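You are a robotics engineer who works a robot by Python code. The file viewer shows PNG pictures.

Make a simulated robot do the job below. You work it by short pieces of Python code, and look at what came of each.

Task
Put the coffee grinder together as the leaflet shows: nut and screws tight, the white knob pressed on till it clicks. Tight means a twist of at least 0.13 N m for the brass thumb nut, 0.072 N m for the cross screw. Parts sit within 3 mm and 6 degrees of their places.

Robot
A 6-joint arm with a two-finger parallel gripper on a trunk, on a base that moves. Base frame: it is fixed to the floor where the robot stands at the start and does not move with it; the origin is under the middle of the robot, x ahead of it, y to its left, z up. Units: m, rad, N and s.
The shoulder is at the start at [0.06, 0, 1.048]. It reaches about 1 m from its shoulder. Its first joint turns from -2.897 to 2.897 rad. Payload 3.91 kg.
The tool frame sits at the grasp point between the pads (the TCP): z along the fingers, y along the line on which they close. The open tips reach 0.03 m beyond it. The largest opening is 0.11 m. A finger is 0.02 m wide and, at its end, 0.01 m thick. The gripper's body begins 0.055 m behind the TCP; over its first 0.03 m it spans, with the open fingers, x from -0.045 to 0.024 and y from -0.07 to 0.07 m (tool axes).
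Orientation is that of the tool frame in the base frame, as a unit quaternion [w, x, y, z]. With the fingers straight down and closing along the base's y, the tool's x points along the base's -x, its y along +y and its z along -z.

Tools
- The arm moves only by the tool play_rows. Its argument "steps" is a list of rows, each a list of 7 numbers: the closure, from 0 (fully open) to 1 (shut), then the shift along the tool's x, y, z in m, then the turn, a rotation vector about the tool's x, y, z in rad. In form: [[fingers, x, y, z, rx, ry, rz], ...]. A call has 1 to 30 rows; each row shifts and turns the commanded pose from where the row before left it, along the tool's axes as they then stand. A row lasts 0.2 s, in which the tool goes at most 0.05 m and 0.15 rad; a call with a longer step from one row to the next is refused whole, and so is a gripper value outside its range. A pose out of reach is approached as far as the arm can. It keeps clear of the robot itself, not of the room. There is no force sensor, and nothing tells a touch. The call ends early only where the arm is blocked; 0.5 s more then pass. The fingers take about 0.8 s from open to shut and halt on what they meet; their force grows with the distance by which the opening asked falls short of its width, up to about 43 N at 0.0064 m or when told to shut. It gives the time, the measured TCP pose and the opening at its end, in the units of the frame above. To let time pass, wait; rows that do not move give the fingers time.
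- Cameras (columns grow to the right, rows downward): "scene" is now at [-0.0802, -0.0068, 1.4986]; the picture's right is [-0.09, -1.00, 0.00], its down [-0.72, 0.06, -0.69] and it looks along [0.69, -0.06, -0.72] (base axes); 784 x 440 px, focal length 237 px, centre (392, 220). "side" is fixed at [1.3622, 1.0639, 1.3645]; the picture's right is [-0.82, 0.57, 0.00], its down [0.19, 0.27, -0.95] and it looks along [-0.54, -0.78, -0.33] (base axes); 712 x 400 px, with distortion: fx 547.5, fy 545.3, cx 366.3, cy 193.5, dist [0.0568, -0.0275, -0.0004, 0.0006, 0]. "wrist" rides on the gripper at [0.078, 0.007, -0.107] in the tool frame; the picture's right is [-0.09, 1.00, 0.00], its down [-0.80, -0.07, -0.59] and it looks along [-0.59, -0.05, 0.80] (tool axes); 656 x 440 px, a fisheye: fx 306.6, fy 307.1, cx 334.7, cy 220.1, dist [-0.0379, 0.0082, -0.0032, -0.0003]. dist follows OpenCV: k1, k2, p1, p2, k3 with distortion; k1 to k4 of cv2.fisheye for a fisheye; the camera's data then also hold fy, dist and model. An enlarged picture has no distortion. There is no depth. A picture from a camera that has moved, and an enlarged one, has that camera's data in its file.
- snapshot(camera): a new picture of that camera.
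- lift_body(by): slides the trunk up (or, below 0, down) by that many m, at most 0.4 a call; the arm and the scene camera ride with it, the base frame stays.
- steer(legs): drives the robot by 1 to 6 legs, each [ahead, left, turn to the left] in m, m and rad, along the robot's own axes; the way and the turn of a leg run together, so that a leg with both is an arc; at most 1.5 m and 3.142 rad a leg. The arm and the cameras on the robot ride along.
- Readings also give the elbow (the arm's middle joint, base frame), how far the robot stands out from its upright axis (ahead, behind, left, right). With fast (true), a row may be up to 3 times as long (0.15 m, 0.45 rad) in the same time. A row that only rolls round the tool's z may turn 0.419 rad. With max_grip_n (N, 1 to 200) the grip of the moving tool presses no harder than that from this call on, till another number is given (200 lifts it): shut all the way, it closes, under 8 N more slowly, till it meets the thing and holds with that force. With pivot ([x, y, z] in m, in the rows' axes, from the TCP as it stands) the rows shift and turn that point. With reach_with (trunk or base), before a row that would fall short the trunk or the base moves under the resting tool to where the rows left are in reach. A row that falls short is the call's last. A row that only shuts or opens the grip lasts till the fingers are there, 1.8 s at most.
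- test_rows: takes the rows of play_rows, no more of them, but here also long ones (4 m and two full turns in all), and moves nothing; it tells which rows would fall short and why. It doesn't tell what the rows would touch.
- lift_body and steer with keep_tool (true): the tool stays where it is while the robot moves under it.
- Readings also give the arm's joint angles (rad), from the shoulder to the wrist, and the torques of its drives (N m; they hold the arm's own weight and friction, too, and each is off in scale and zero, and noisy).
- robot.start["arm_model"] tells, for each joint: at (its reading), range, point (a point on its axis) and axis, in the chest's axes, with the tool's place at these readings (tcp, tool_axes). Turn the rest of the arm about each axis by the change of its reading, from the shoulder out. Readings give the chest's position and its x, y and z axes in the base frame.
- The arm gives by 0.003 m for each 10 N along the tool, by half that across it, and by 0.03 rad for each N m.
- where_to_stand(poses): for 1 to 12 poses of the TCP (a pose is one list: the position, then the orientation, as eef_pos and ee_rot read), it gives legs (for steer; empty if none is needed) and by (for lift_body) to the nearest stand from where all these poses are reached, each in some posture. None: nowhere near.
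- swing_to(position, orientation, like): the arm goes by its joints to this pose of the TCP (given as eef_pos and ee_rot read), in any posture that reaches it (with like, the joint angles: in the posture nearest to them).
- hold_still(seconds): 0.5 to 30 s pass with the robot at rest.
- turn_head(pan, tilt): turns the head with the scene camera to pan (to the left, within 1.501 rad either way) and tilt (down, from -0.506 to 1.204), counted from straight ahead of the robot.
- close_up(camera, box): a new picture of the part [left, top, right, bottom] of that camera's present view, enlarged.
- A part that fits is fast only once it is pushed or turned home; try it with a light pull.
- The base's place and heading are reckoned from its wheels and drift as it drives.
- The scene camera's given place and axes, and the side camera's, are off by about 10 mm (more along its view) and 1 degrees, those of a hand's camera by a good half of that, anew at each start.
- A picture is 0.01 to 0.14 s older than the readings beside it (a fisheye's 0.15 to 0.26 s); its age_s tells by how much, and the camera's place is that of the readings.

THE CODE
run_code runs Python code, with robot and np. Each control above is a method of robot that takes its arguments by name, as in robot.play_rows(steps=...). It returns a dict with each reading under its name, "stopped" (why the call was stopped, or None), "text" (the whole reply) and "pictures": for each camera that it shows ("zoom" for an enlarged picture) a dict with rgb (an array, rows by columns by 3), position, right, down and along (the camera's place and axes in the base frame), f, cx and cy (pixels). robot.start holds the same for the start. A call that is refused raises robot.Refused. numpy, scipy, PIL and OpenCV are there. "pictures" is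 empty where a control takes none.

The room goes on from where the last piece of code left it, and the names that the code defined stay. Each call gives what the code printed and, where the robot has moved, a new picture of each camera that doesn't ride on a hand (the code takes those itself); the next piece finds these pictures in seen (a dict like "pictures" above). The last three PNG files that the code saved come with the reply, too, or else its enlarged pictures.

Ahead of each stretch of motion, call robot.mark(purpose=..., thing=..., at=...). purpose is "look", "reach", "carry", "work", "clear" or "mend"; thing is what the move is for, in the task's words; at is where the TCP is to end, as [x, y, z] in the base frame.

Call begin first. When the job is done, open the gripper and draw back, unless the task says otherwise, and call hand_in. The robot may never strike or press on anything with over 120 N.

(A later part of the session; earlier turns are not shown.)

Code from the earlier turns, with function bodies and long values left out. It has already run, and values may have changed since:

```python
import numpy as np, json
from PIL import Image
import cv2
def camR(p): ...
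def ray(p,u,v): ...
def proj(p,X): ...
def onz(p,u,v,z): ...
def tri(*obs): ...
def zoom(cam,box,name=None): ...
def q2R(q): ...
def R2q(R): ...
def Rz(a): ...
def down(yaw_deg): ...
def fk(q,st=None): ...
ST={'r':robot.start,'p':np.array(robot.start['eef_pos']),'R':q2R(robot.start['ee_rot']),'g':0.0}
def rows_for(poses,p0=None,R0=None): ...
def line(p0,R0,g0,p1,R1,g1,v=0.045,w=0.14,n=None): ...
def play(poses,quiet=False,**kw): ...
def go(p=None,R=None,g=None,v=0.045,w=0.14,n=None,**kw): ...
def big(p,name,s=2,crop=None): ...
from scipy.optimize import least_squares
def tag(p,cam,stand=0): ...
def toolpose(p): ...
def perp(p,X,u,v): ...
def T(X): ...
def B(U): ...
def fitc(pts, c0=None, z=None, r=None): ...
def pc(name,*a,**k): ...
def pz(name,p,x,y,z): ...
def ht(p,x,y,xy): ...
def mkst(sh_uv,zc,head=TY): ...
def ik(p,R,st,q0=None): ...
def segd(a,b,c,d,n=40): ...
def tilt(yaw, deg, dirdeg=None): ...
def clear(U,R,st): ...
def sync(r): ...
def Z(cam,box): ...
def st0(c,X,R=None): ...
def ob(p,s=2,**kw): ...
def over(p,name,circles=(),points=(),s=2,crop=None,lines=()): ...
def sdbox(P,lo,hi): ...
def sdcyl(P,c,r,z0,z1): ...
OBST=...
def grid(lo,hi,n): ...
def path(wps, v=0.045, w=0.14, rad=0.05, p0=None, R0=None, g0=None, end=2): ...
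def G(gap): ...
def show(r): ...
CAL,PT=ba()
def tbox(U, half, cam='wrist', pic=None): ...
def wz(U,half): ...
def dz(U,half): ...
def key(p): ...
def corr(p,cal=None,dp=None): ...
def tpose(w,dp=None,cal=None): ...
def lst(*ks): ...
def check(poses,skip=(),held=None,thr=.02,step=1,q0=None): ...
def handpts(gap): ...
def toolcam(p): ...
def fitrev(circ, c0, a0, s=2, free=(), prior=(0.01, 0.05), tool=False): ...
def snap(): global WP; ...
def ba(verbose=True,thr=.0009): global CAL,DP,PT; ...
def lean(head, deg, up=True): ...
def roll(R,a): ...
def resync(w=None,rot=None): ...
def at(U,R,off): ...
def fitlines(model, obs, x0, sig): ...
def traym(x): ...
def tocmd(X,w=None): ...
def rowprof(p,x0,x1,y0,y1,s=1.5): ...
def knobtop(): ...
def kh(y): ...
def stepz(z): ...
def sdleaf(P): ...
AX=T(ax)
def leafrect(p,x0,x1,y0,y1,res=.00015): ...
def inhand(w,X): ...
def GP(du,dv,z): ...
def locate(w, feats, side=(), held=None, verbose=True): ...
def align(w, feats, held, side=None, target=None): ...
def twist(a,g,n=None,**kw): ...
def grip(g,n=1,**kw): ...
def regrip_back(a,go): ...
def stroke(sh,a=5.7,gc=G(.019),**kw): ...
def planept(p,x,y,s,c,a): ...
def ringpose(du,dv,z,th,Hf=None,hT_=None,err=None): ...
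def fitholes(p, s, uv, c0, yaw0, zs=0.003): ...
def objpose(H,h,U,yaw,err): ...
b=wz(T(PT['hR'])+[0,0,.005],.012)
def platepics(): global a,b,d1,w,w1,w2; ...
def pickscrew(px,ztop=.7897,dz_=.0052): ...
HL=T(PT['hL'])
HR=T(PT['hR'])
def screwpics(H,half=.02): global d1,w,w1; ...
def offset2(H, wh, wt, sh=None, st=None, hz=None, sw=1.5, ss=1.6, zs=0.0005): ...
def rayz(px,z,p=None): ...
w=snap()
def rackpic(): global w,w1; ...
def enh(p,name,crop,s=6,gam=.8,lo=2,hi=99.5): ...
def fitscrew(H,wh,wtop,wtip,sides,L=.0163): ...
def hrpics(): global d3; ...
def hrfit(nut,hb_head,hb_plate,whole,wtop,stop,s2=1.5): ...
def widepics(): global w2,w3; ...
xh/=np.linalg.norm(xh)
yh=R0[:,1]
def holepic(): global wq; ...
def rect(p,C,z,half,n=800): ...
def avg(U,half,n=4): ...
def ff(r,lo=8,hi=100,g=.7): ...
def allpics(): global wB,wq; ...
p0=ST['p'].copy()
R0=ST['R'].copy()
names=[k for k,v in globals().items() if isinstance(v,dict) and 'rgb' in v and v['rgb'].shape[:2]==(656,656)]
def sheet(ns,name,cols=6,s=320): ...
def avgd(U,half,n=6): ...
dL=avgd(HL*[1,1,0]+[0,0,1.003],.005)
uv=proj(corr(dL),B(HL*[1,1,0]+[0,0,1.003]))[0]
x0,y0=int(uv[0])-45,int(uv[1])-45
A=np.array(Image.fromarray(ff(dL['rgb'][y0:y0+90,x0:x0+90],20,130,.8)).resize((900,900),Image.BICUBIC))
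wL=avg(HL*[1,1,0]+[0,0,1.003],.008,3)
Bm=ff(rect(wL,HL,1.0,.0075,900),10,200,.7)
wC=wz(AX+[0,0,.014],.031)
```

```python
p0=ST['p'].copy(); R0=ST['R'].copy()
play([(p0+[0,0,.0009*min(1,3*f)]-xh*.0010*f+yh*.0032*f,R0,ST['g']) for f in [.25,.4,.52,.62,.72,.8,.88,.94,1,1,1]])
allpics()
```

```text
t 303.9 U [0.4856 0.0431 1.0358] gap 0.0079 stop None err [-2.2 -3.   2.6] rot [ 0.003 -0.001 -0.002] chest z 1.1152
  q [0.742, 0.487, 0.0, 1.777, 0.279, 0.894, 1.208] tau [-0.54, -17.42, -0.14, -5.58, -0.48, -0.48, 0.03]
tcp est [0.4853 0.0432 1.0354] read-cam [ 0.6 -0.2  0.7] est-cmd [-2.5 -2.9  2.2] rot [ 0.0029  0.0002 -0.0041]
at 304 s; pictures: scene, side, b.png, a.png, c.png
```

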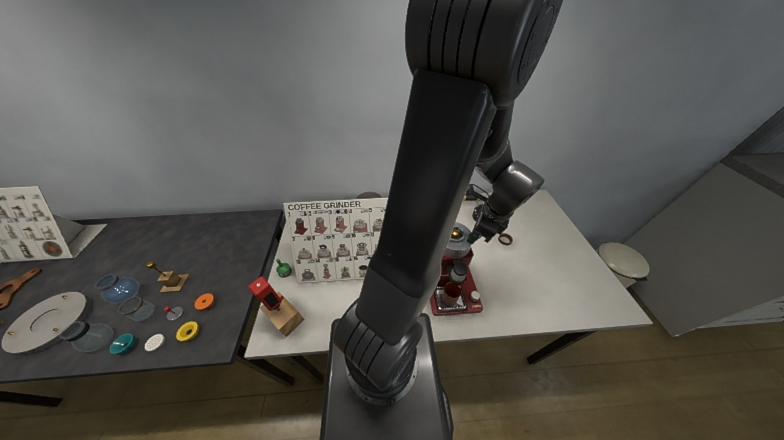

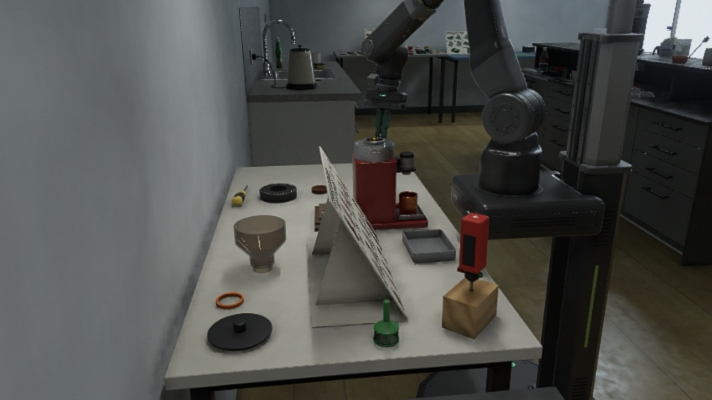

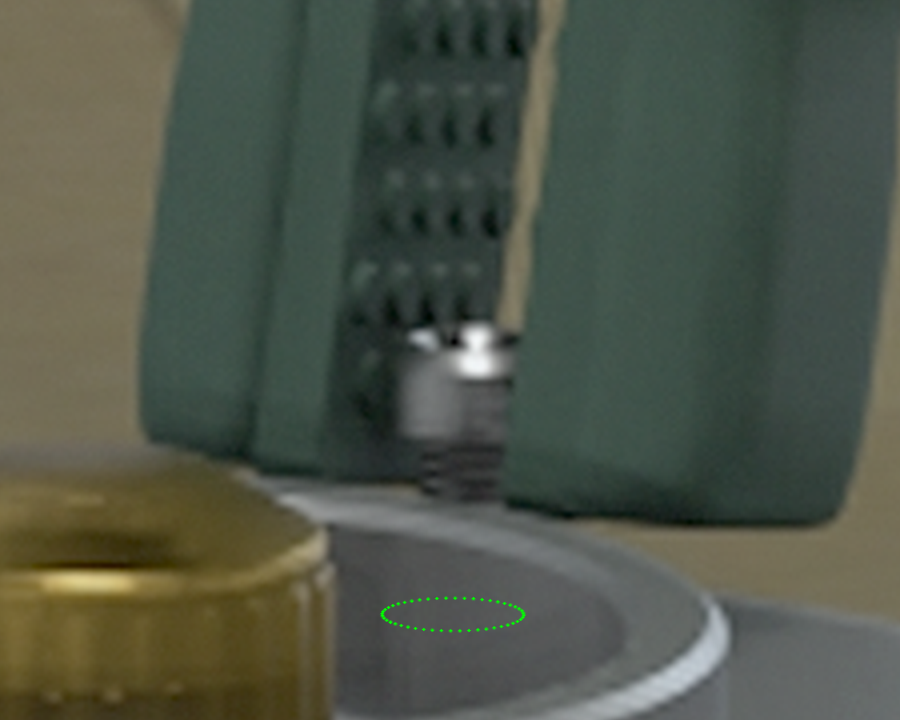

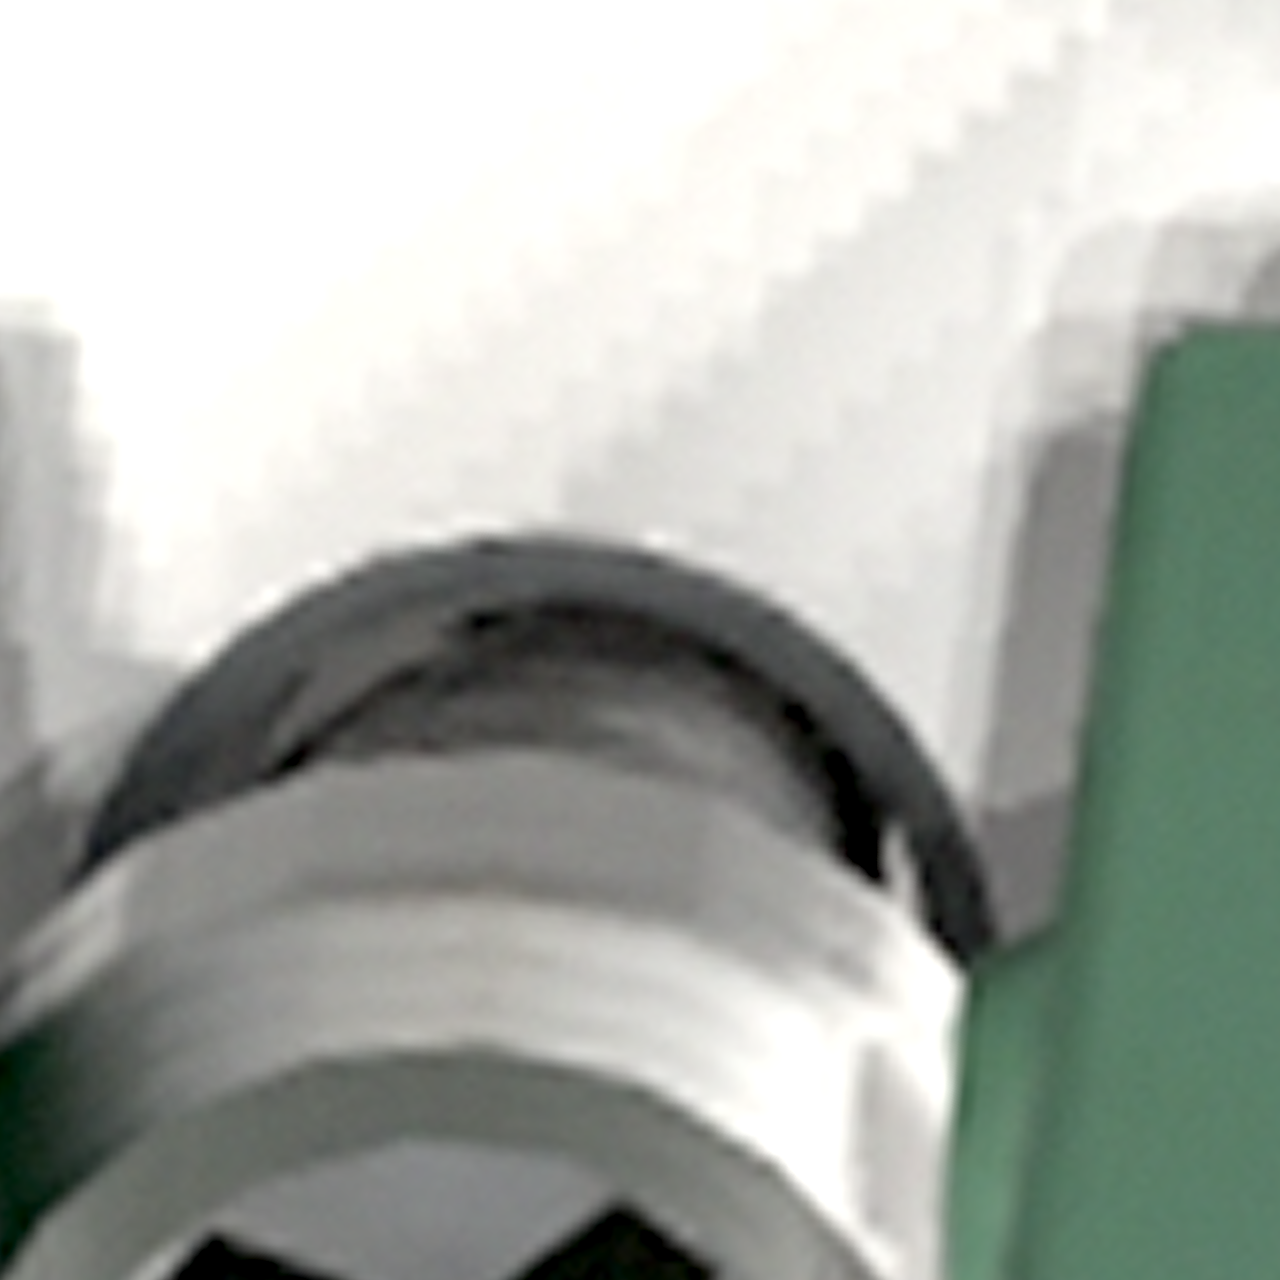

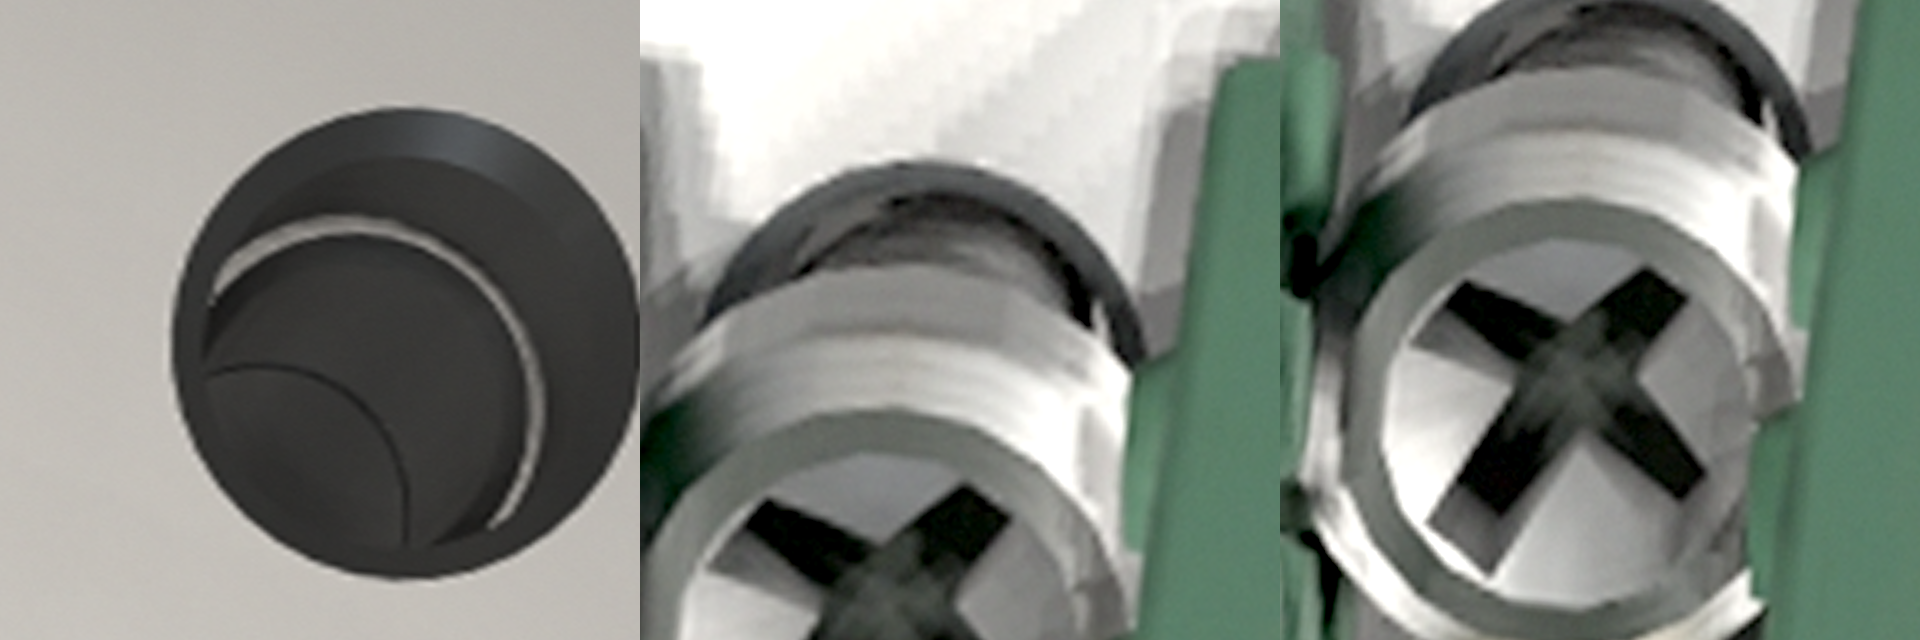

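```python
def circfit(img,c0,r0,dr,sign=0,n=180,amin=0,amax=360):
    g=cv2.GaussianBlur(img.astype(np.float32).mean(2) if img.ndim==3 else img.astype(np.float32),(0,0),1.5); pts=[]
    for a in np.radians(np.linspace(amin,amax,n,endpoint=False)):
        rr=np.arange(r0-dr,r0+dr,.25); x=(c0[0]+rr*np.cos(a)).astype(np.float32); y=(c0[1]-rr*np.sin(a)).astype(np.float32)
        v=cv2.remap(g,x[None],y[None],cv2.INTER_LINEAR)[0]; d=np.gradient(v); d=np.abs(d) if sign==0 else d*sign; i=d.argmax(); pts.append((x[i],y[i]))
    pts=np.array(pts); so=least_squares(lambda p:np.hypot(*(pts-p[:2]).T)-p[2],[*c0,r0],loss='soft_l1',f_scale=.7); return so.x,np.median(np.abs(so.fun))
def platepose():
    global wC
    wC=wz(AX+[0,0,.014],.031); im=rect(wC,AX,1.0095,.032,1280).astype(np.float32); im2=rect(wC,AX,1.0118,.032,1280).astype(np.float32)
    gold=im2[...,0]-im2[...,2]; m=gold>25; m=cv2.morphologyEx(m.astype(np.uint8),cv2.MORPH_OPEN,np.ones((61,61),np.uint8)); ys,xs=np.nonzero(m); c0=(xs.mean(),ys.mean())
    n,e=circfit(gold,c0,224,25,-1); c,e2=circfit(im,(n[0],n[1]-5),503,30,1)
    print('nut',n.round(1),round(e,1),'collar',c.round(1),round(e2,1),'collar-nut y,x mm',round((c[0]-n[0])/20,2),round(-(c[1]-n[1])/20,2))
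    return np.array([(c[0]-n[0])/20,-(c[1]-n[1])/20])
platepose()
dL=avgd(HL*[1,1,0]+[0,0,1.003],.005)
uv=proj(corr(dL),B(HL*[1,1,0]+[0,0,1.003]))[0]; x0,y0=int(uv[0])-45,int(uv[1])-45
A=np.array(Image.fromarray(ff(dL['rgb'][y0:y0+90,x0:x0+90],20,130,.8)).resize((900,900),Image.BICUBIC)); Image.fromarray(A).save('a.png')
```

```text
nut [648.2 665.3 222.1] 0.4 collar [639.9 656.2 506.3] 0.3 collar-nut y,x mm -0.42 0.45
at 304 s; pictures: a.png
```

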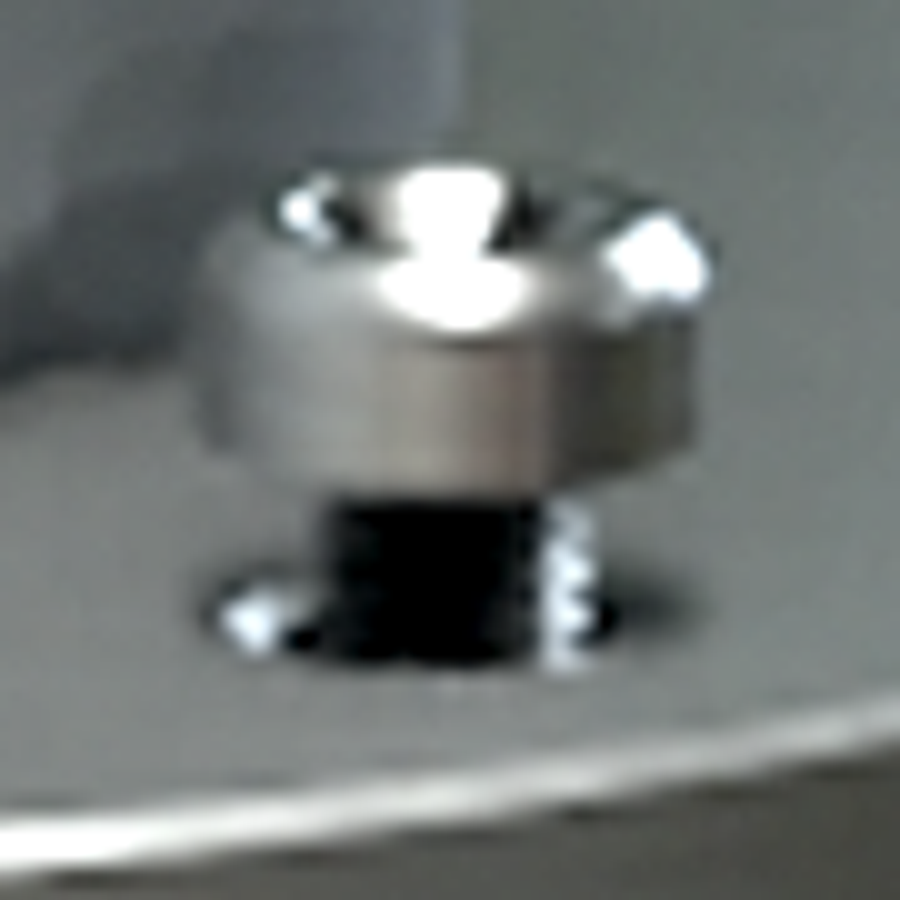

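```python
p0=ST['p'].copy(); R0=ST['R'].copy()
play([(p0+[0,0,.0005*min(1,2*f)]-xh*.0001*f+yh*.0011*f,R0,ST['g']) for f in [.2,.4,.6,.8,1,1,1]])
allpics(); platepose()
```

```text
t 305.4 U [0.4867 0.0427 1.0333] gap 0.0079 stop None err [-2.  -2.8 -0.4] rot [ 0.002  0.    -0.004] chest z 1.1151
  q [0.742, 0.492, 0.0, 1.775, 0.278, 0.888, 1.21] tau [-0.13, -20.7, -0.23, -7.71, -0.67, -0.42, 0.01]
tcp est [0.4863 0.0424 1.0333] read-cam [ 0.8  0.5 -0. ] est-cmd [-2.4 -3.  -0.4] rot [ 0.0016  0.0005 -0.0049]
nut [643.4 654.6 221.7] 0.4 collar [642.  647.5 505.3] 0.3 collar-nut y,x mm -0.07 0.35
at 305 s; pictures: scene, side, b.png, a.png, c.png
```

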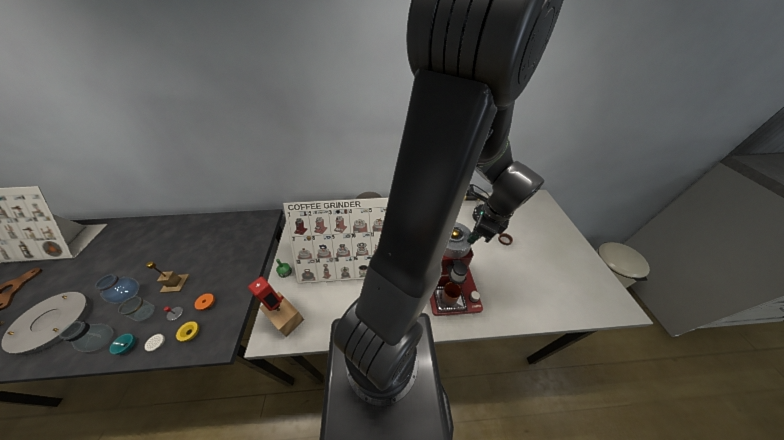

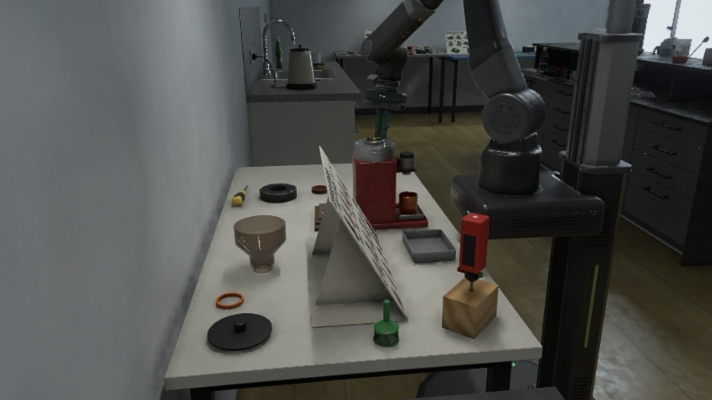

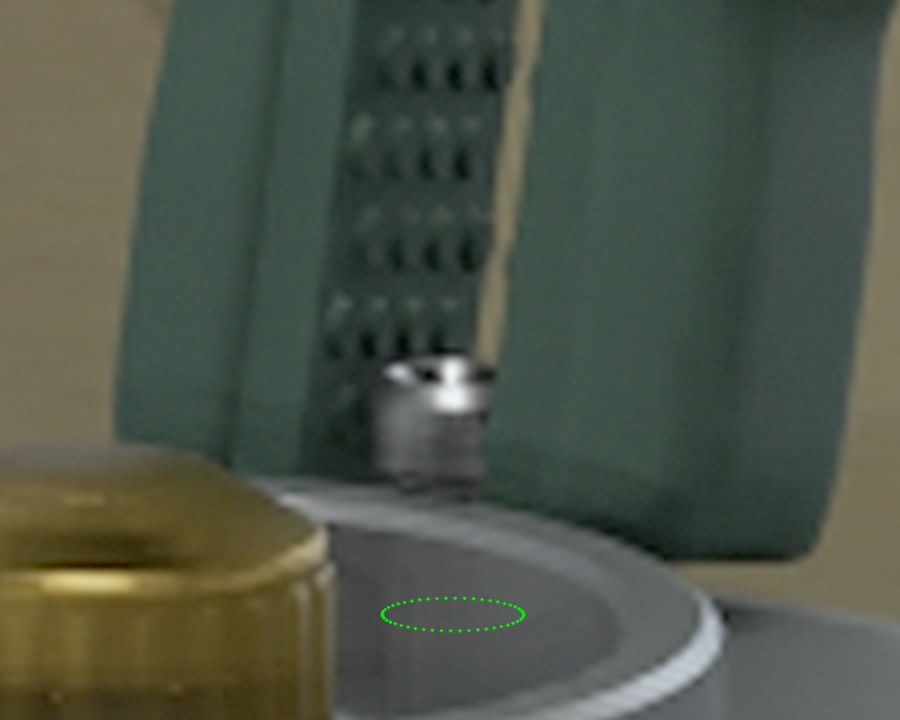

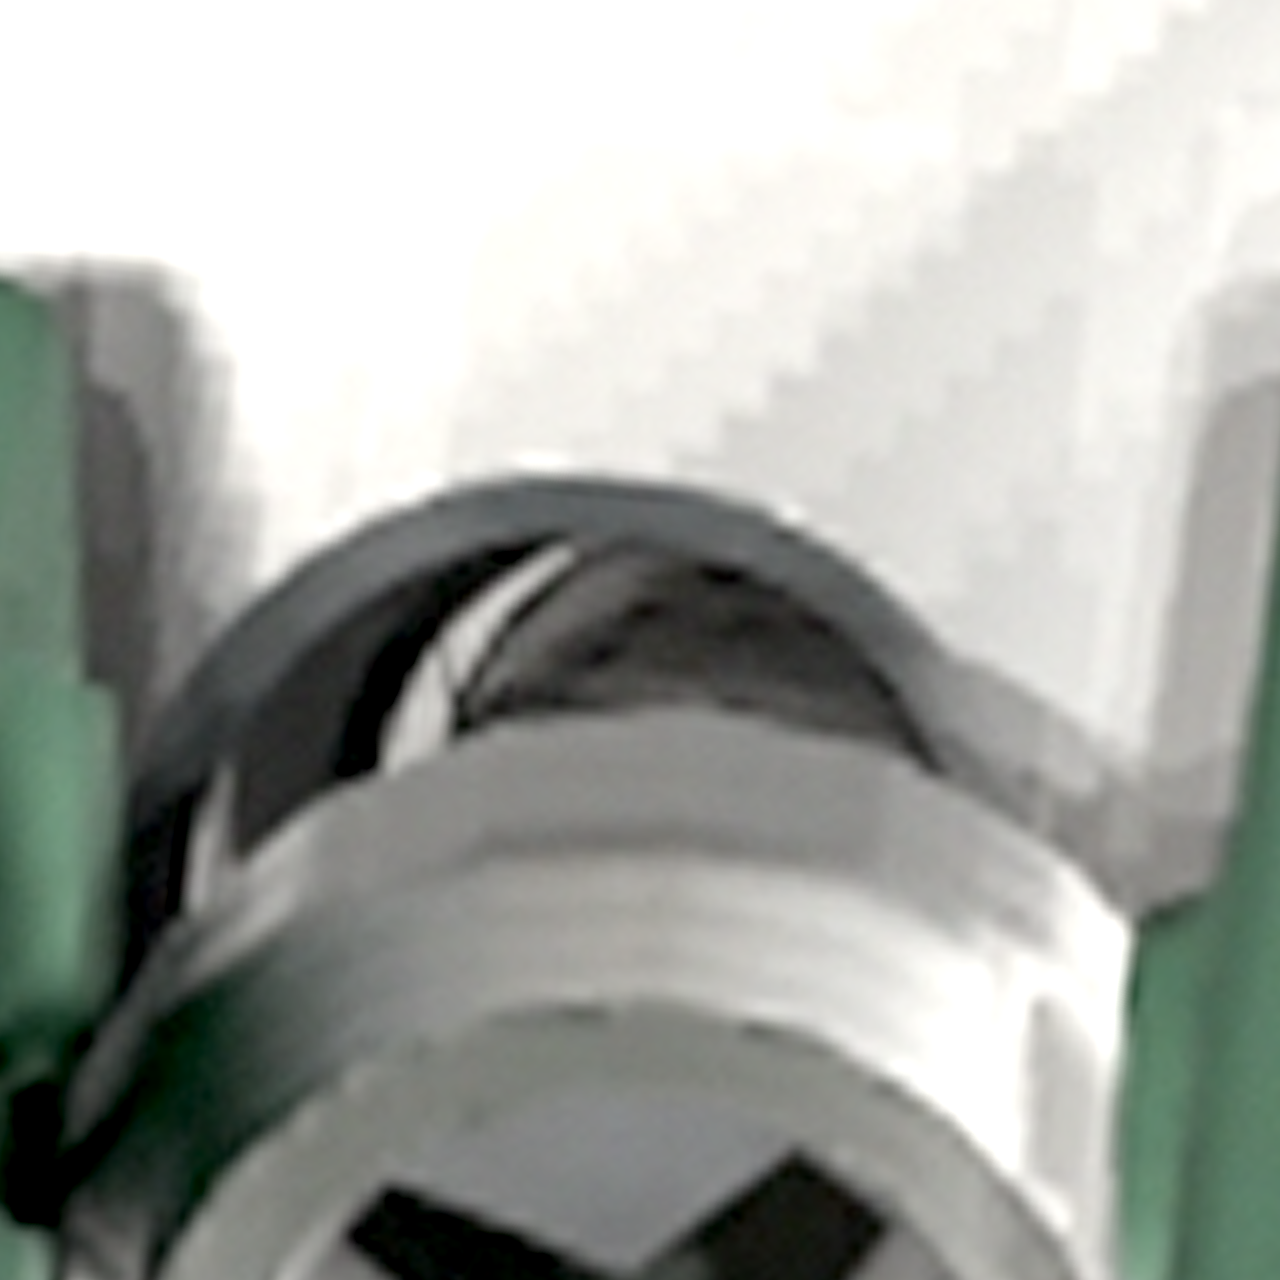

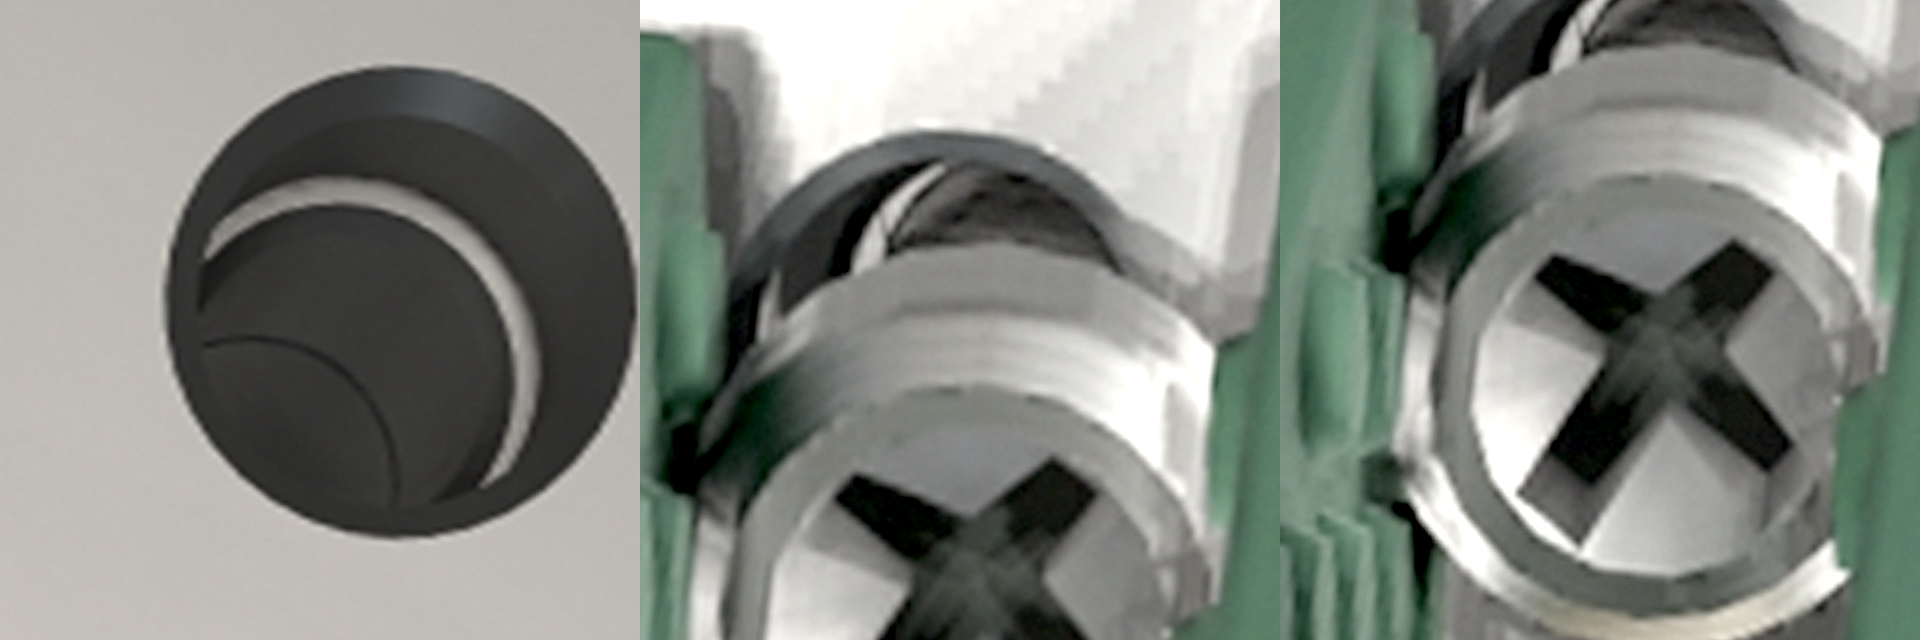

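```python
p0=ST['p'].copy(); R0=ST['R'].copy()
play([(p0+[0,0,-.0022*f]-yh*.0005*f,R0,ST['g']) for f in [.4,.8,1,1]])
allpics(); platepose()
```

```text
t 306.3 U [0.4868 0.0433 1.0321] gap 0.0079 stop None err [-1.4 -2.4  0.6] rot [ 0.003  0.002 -0.004] chest z 1.1152
  q [0.74, 0.496, 0.0, 1.778, 0.278, 0.883, 1.21] tau [-0.59, -19.51, -0.33, -6.6, -0.52, -0.27, 0.06]
tcp est [0.4866 0.0429 1.0318] read-cam [0.4 0.7 0.6] est-cmd [-1.7 -2.8  0.3] rot [-0.0004 -0.0003 -0.0078]
nut [648.5 646.2 221. ] 0.4 collar [648.9 639.5 503.6] 0.4 collar-nut y,x mm 0.02 0.34
at 306 s; pictures: scene, side, b.png, a.png, c.png
```

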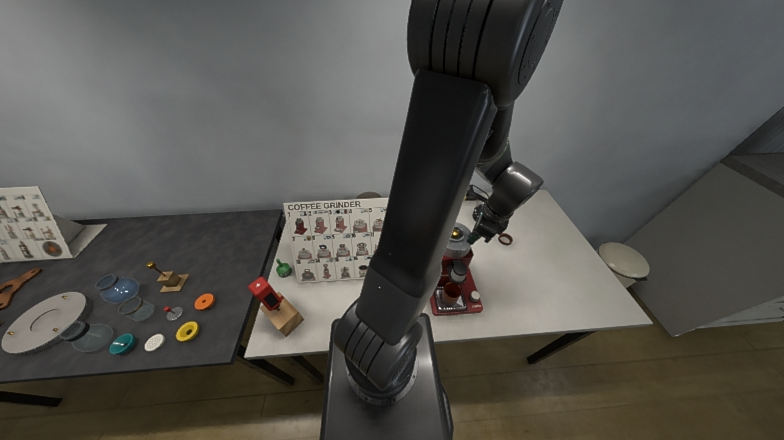

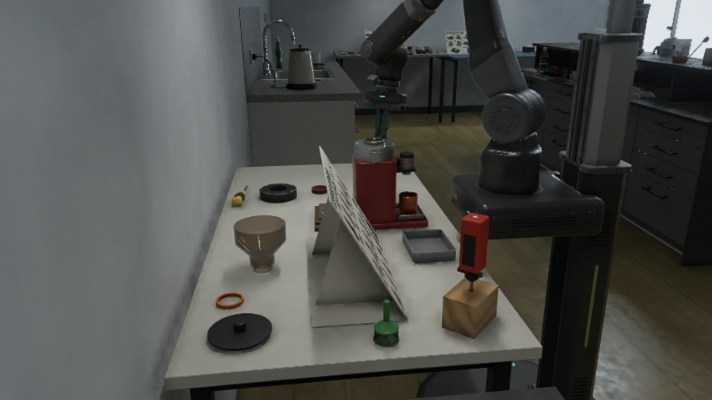

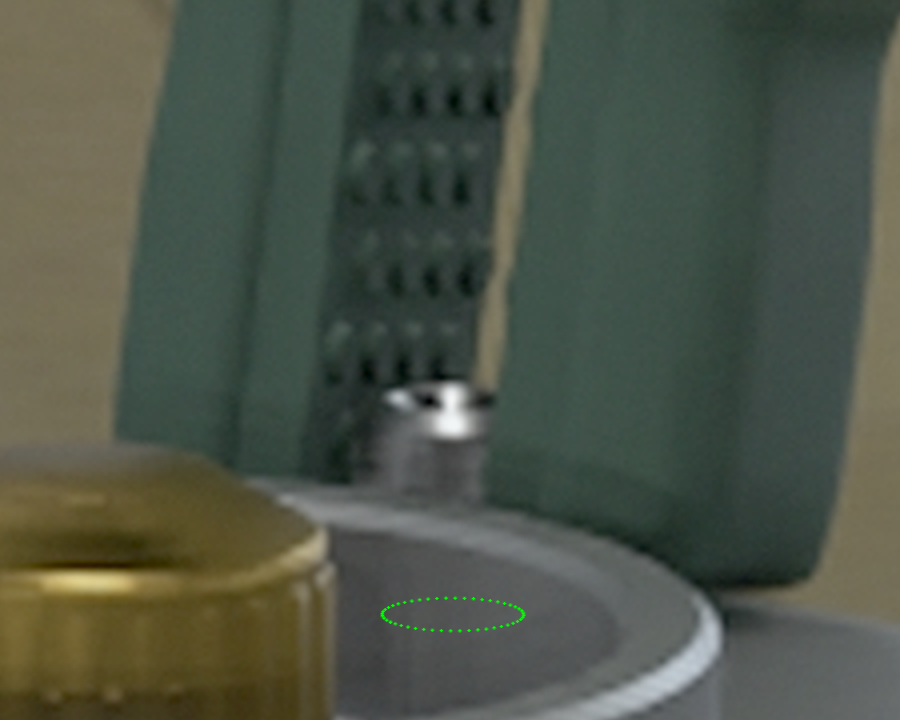

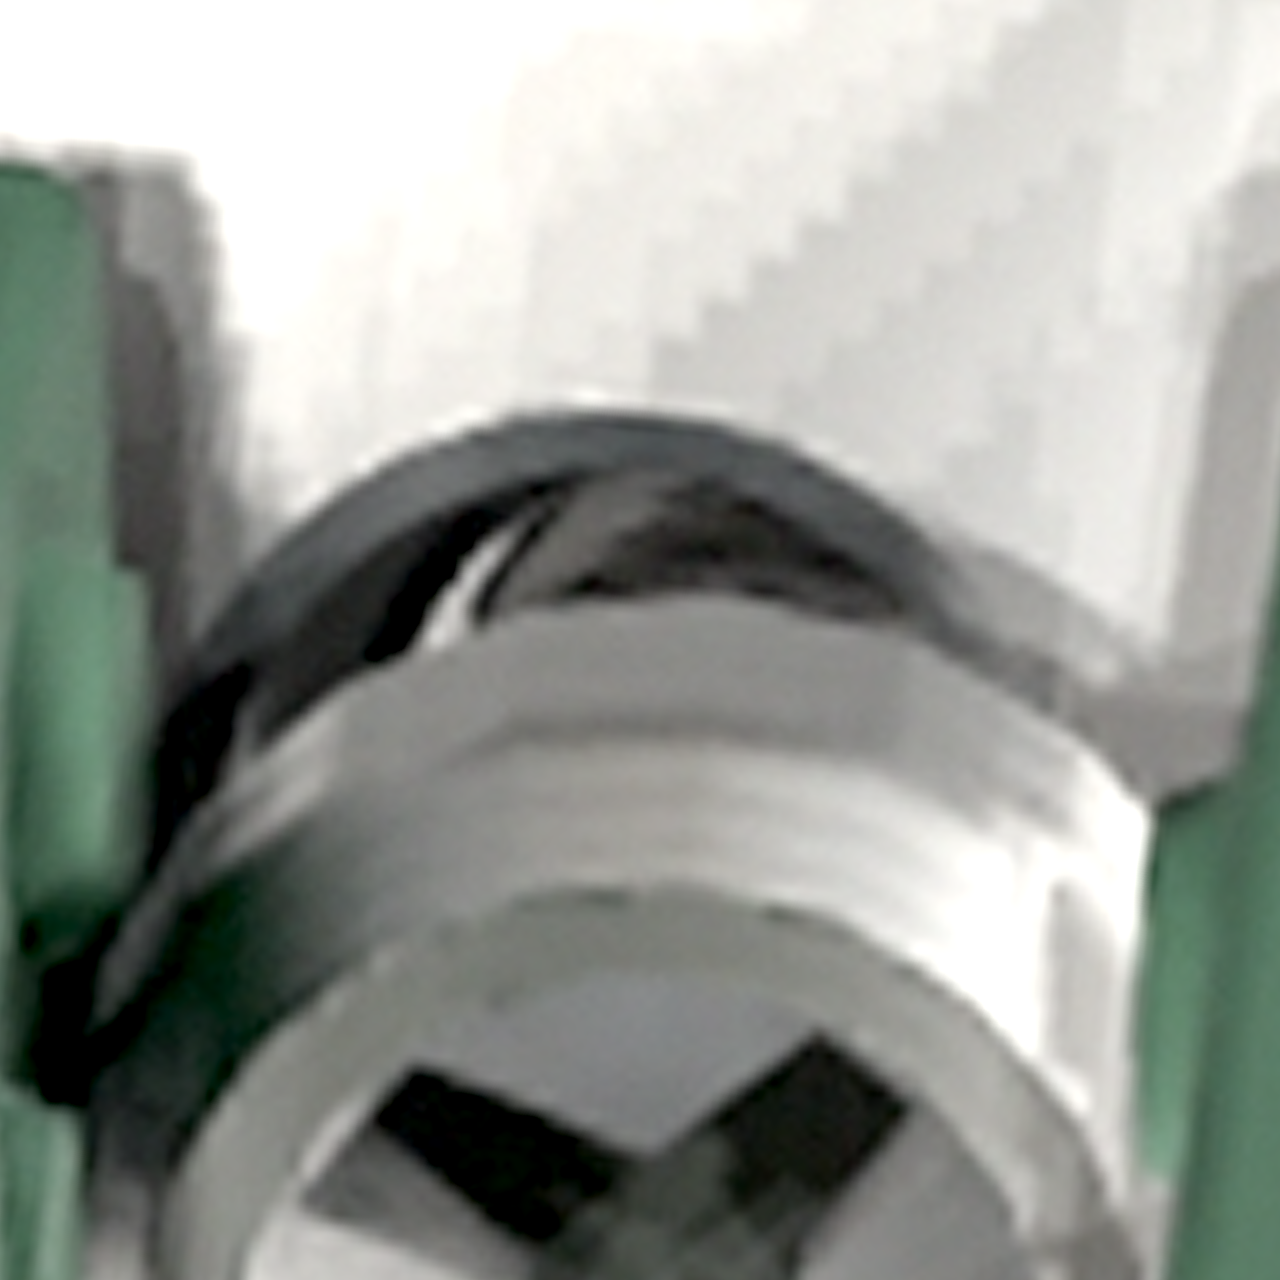

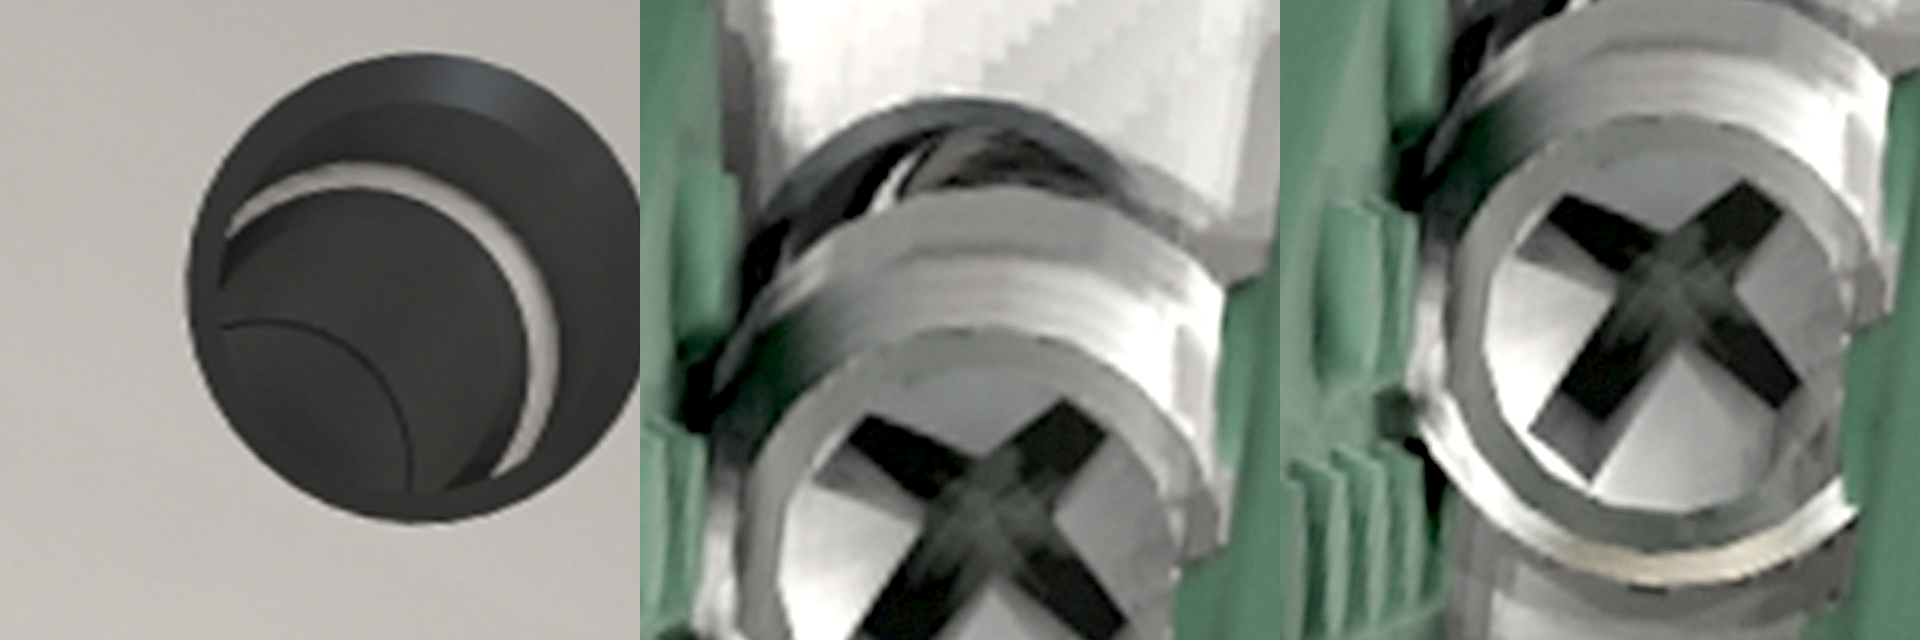

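```python
U0=T(ST['p'])
robot.mark(purpose='clear',thing='cross screw',at=B(U0+[0,0,.03]).tolist())
p0=ST['p'].copy(); R0=ST['R'].copy()
play([(p0,R0,G(.018)),(p0,R0,G(.018)),(p0+[0,0,.004],R0,G(.018)),(p0+[0,0,.016],R0,G(.018)),(p0+[0,0,.028],R0,G(.018))])
w=snap(); w1=wz(HR*[1,1,0]+[0,0,1.004],.012); big(w1,'a.png',1.3)
d5=dz(AX+[-.02,0,.008],.03); db=dict(d5); db['rgb']=(255*(d5['rgb']/255)**.6).astype(np.uint8)
over(db,'b.png',points=[B(HR*[1,1,0]+[0,0,1.0+k*.005]) for k in range(4)],s=2)
print(T(PT['sc3']) if 'sc3' in PT else None)
```

```text
t 308.3 U [0.487  0.0423 1.0592] gap 0.0176 stop None err [-1.2 -3.5 -0.3] rot [ 0.001  0.003 -0.002] chest z 1.1151
  q [0.74, 0.442, 0.0, 1.756, 0.264, 0.956, 1.234] tau [-0.21, -19.25, -0.54, -7.02, -0.56, -0.03, -0.02]
tcp est [0.4862 0.0428 1.059 ] read-cam [ 1.6 -1.2  0.5] est-cmd [-2.  -2.9 -0.5] rot [ 0.0017  0.0014 -0.0055]
[0.6619 0.0643 0.7885]
at 308 s; pictures: scene, side, a.png, b.png
```

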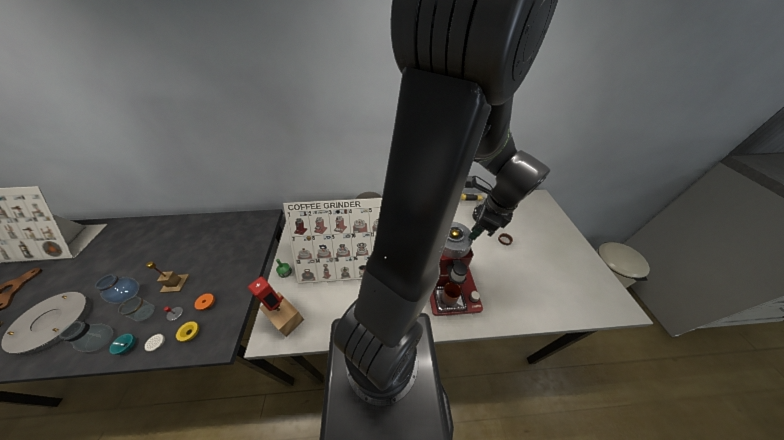

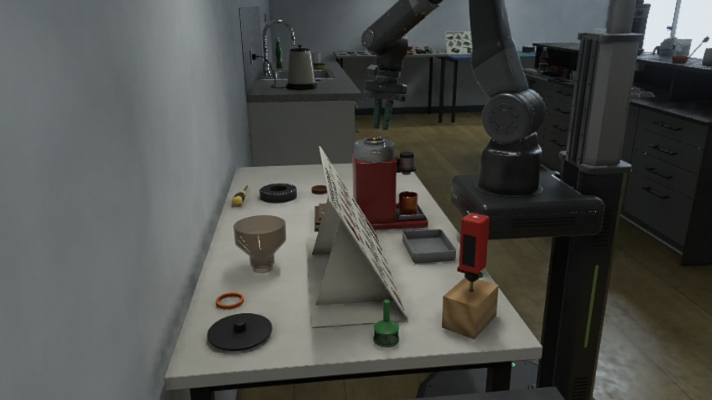

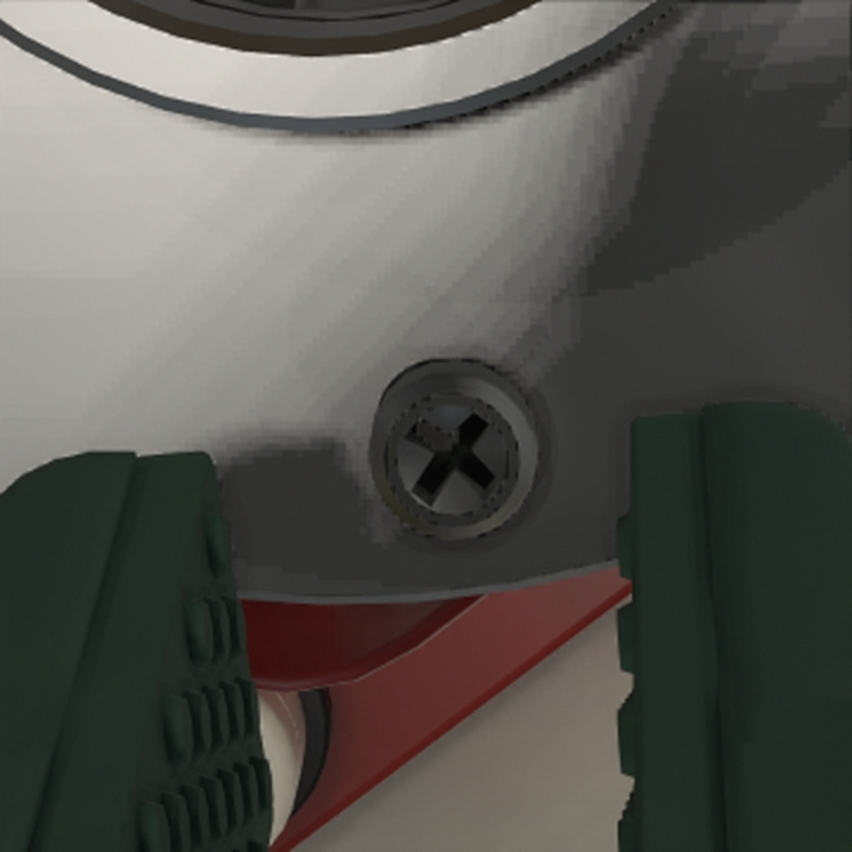

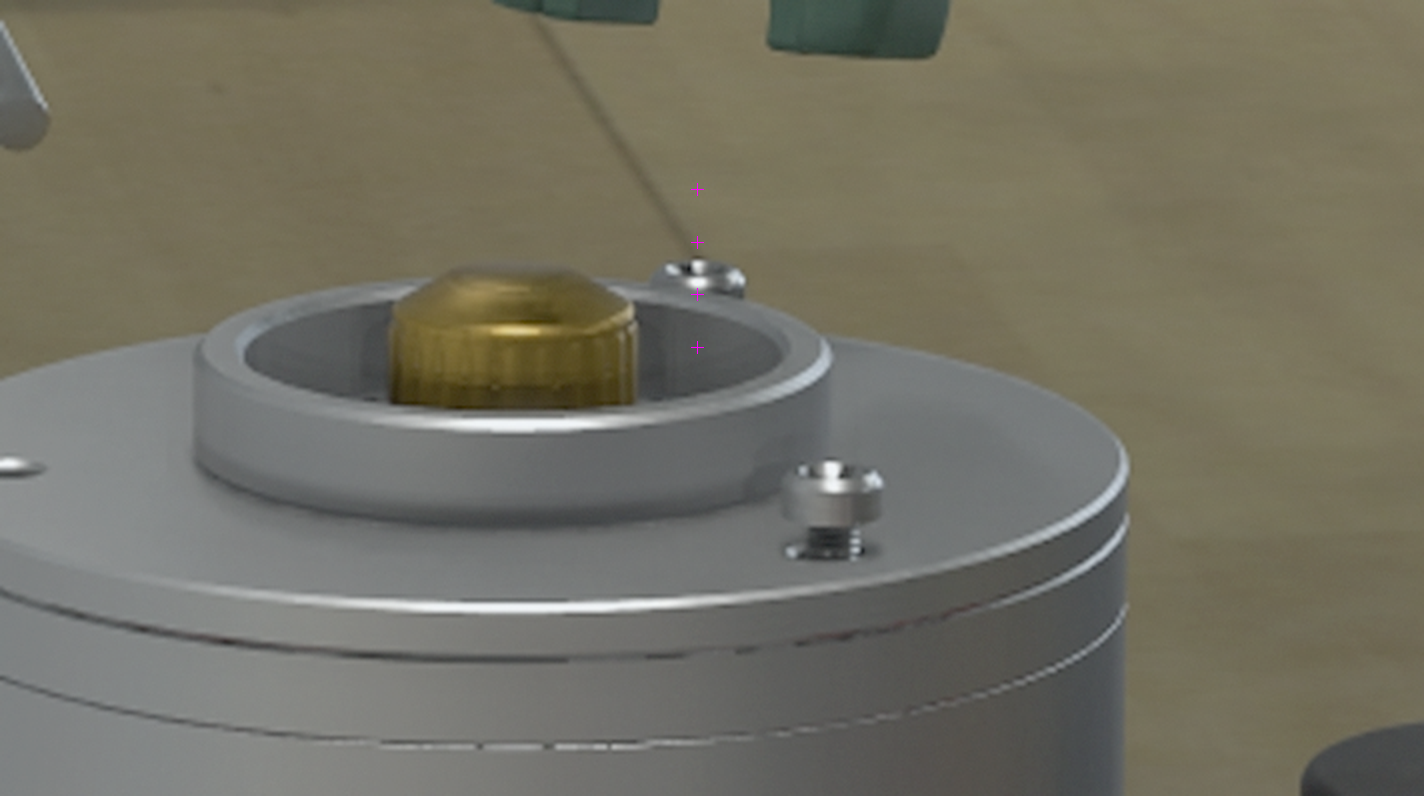

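```python
X=B(np.array([.6619,.0643,.7897])); R3=tilt(-162,0)
tg=T(X)+[0,.0025,.0248+.008]
ps=path([(np.array([.53,.04,1.10]),tilt(-135,4,-122),G(.018)),(np.array([.675,.055,1.085]),R3,G(.018)),(np.array([.668,.066,.90]),R3,G(.018)),(tg,R3,G(.018))],rad=.04)
check(ps,skip=('rack',),thr=.025)
print(list(OBST))
```

```text
n 13 close: {} 
 qmin [ 0.39  0.43  0.    1.38 -0.    0.58  1.38] qmax [0.69 1.09 0.   1.73 0.21 1.11 2.44] maxstep 0.23
['leaflet', 'stand', 'wall', 'table', 'column', 'head', 'shaft', 'bracket', 'block', 'gbase', 'driver', 'wood', 'hopper', 'stopper', 'dial', 'scrap', 'shelf', 'armbase', 'spout', 'stem', 'knob', 'tray', 'brown', 'rack', 'cup', 'lid', 'nut', 'collar', 'plate']
at 308 s; pictures: none, as the robot has not moved
```

```python
robot.mark(purpose='reach',thing='cross screw',at=B(tg-[0,0,.008]).tolist())
play(ps); rackpic()
```

```text
t 311.3 U [0.6606 0.0635 0.8223] gap 0.0176 stop None err [-1.3 -3.3 -0.2] rot [-0.    -0.004  0.002] chest z 1.1152
  q [0.396, 1.093, 0.0, 1.468, 0.0, 0.576, 2.429] tau [-0.67, -34.09, -0.37, -3.83, -0.6, -0.08, 0.06]
tcp est [0.6609 0.0627 0.8225] read-cam [-0.5  1.6 -0.4] est-cmd [-1.  -4.1  0. ] rot [-0.0021 -0.0041  0.0001]
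at 311 s; pictures: scene, side, a.png
```

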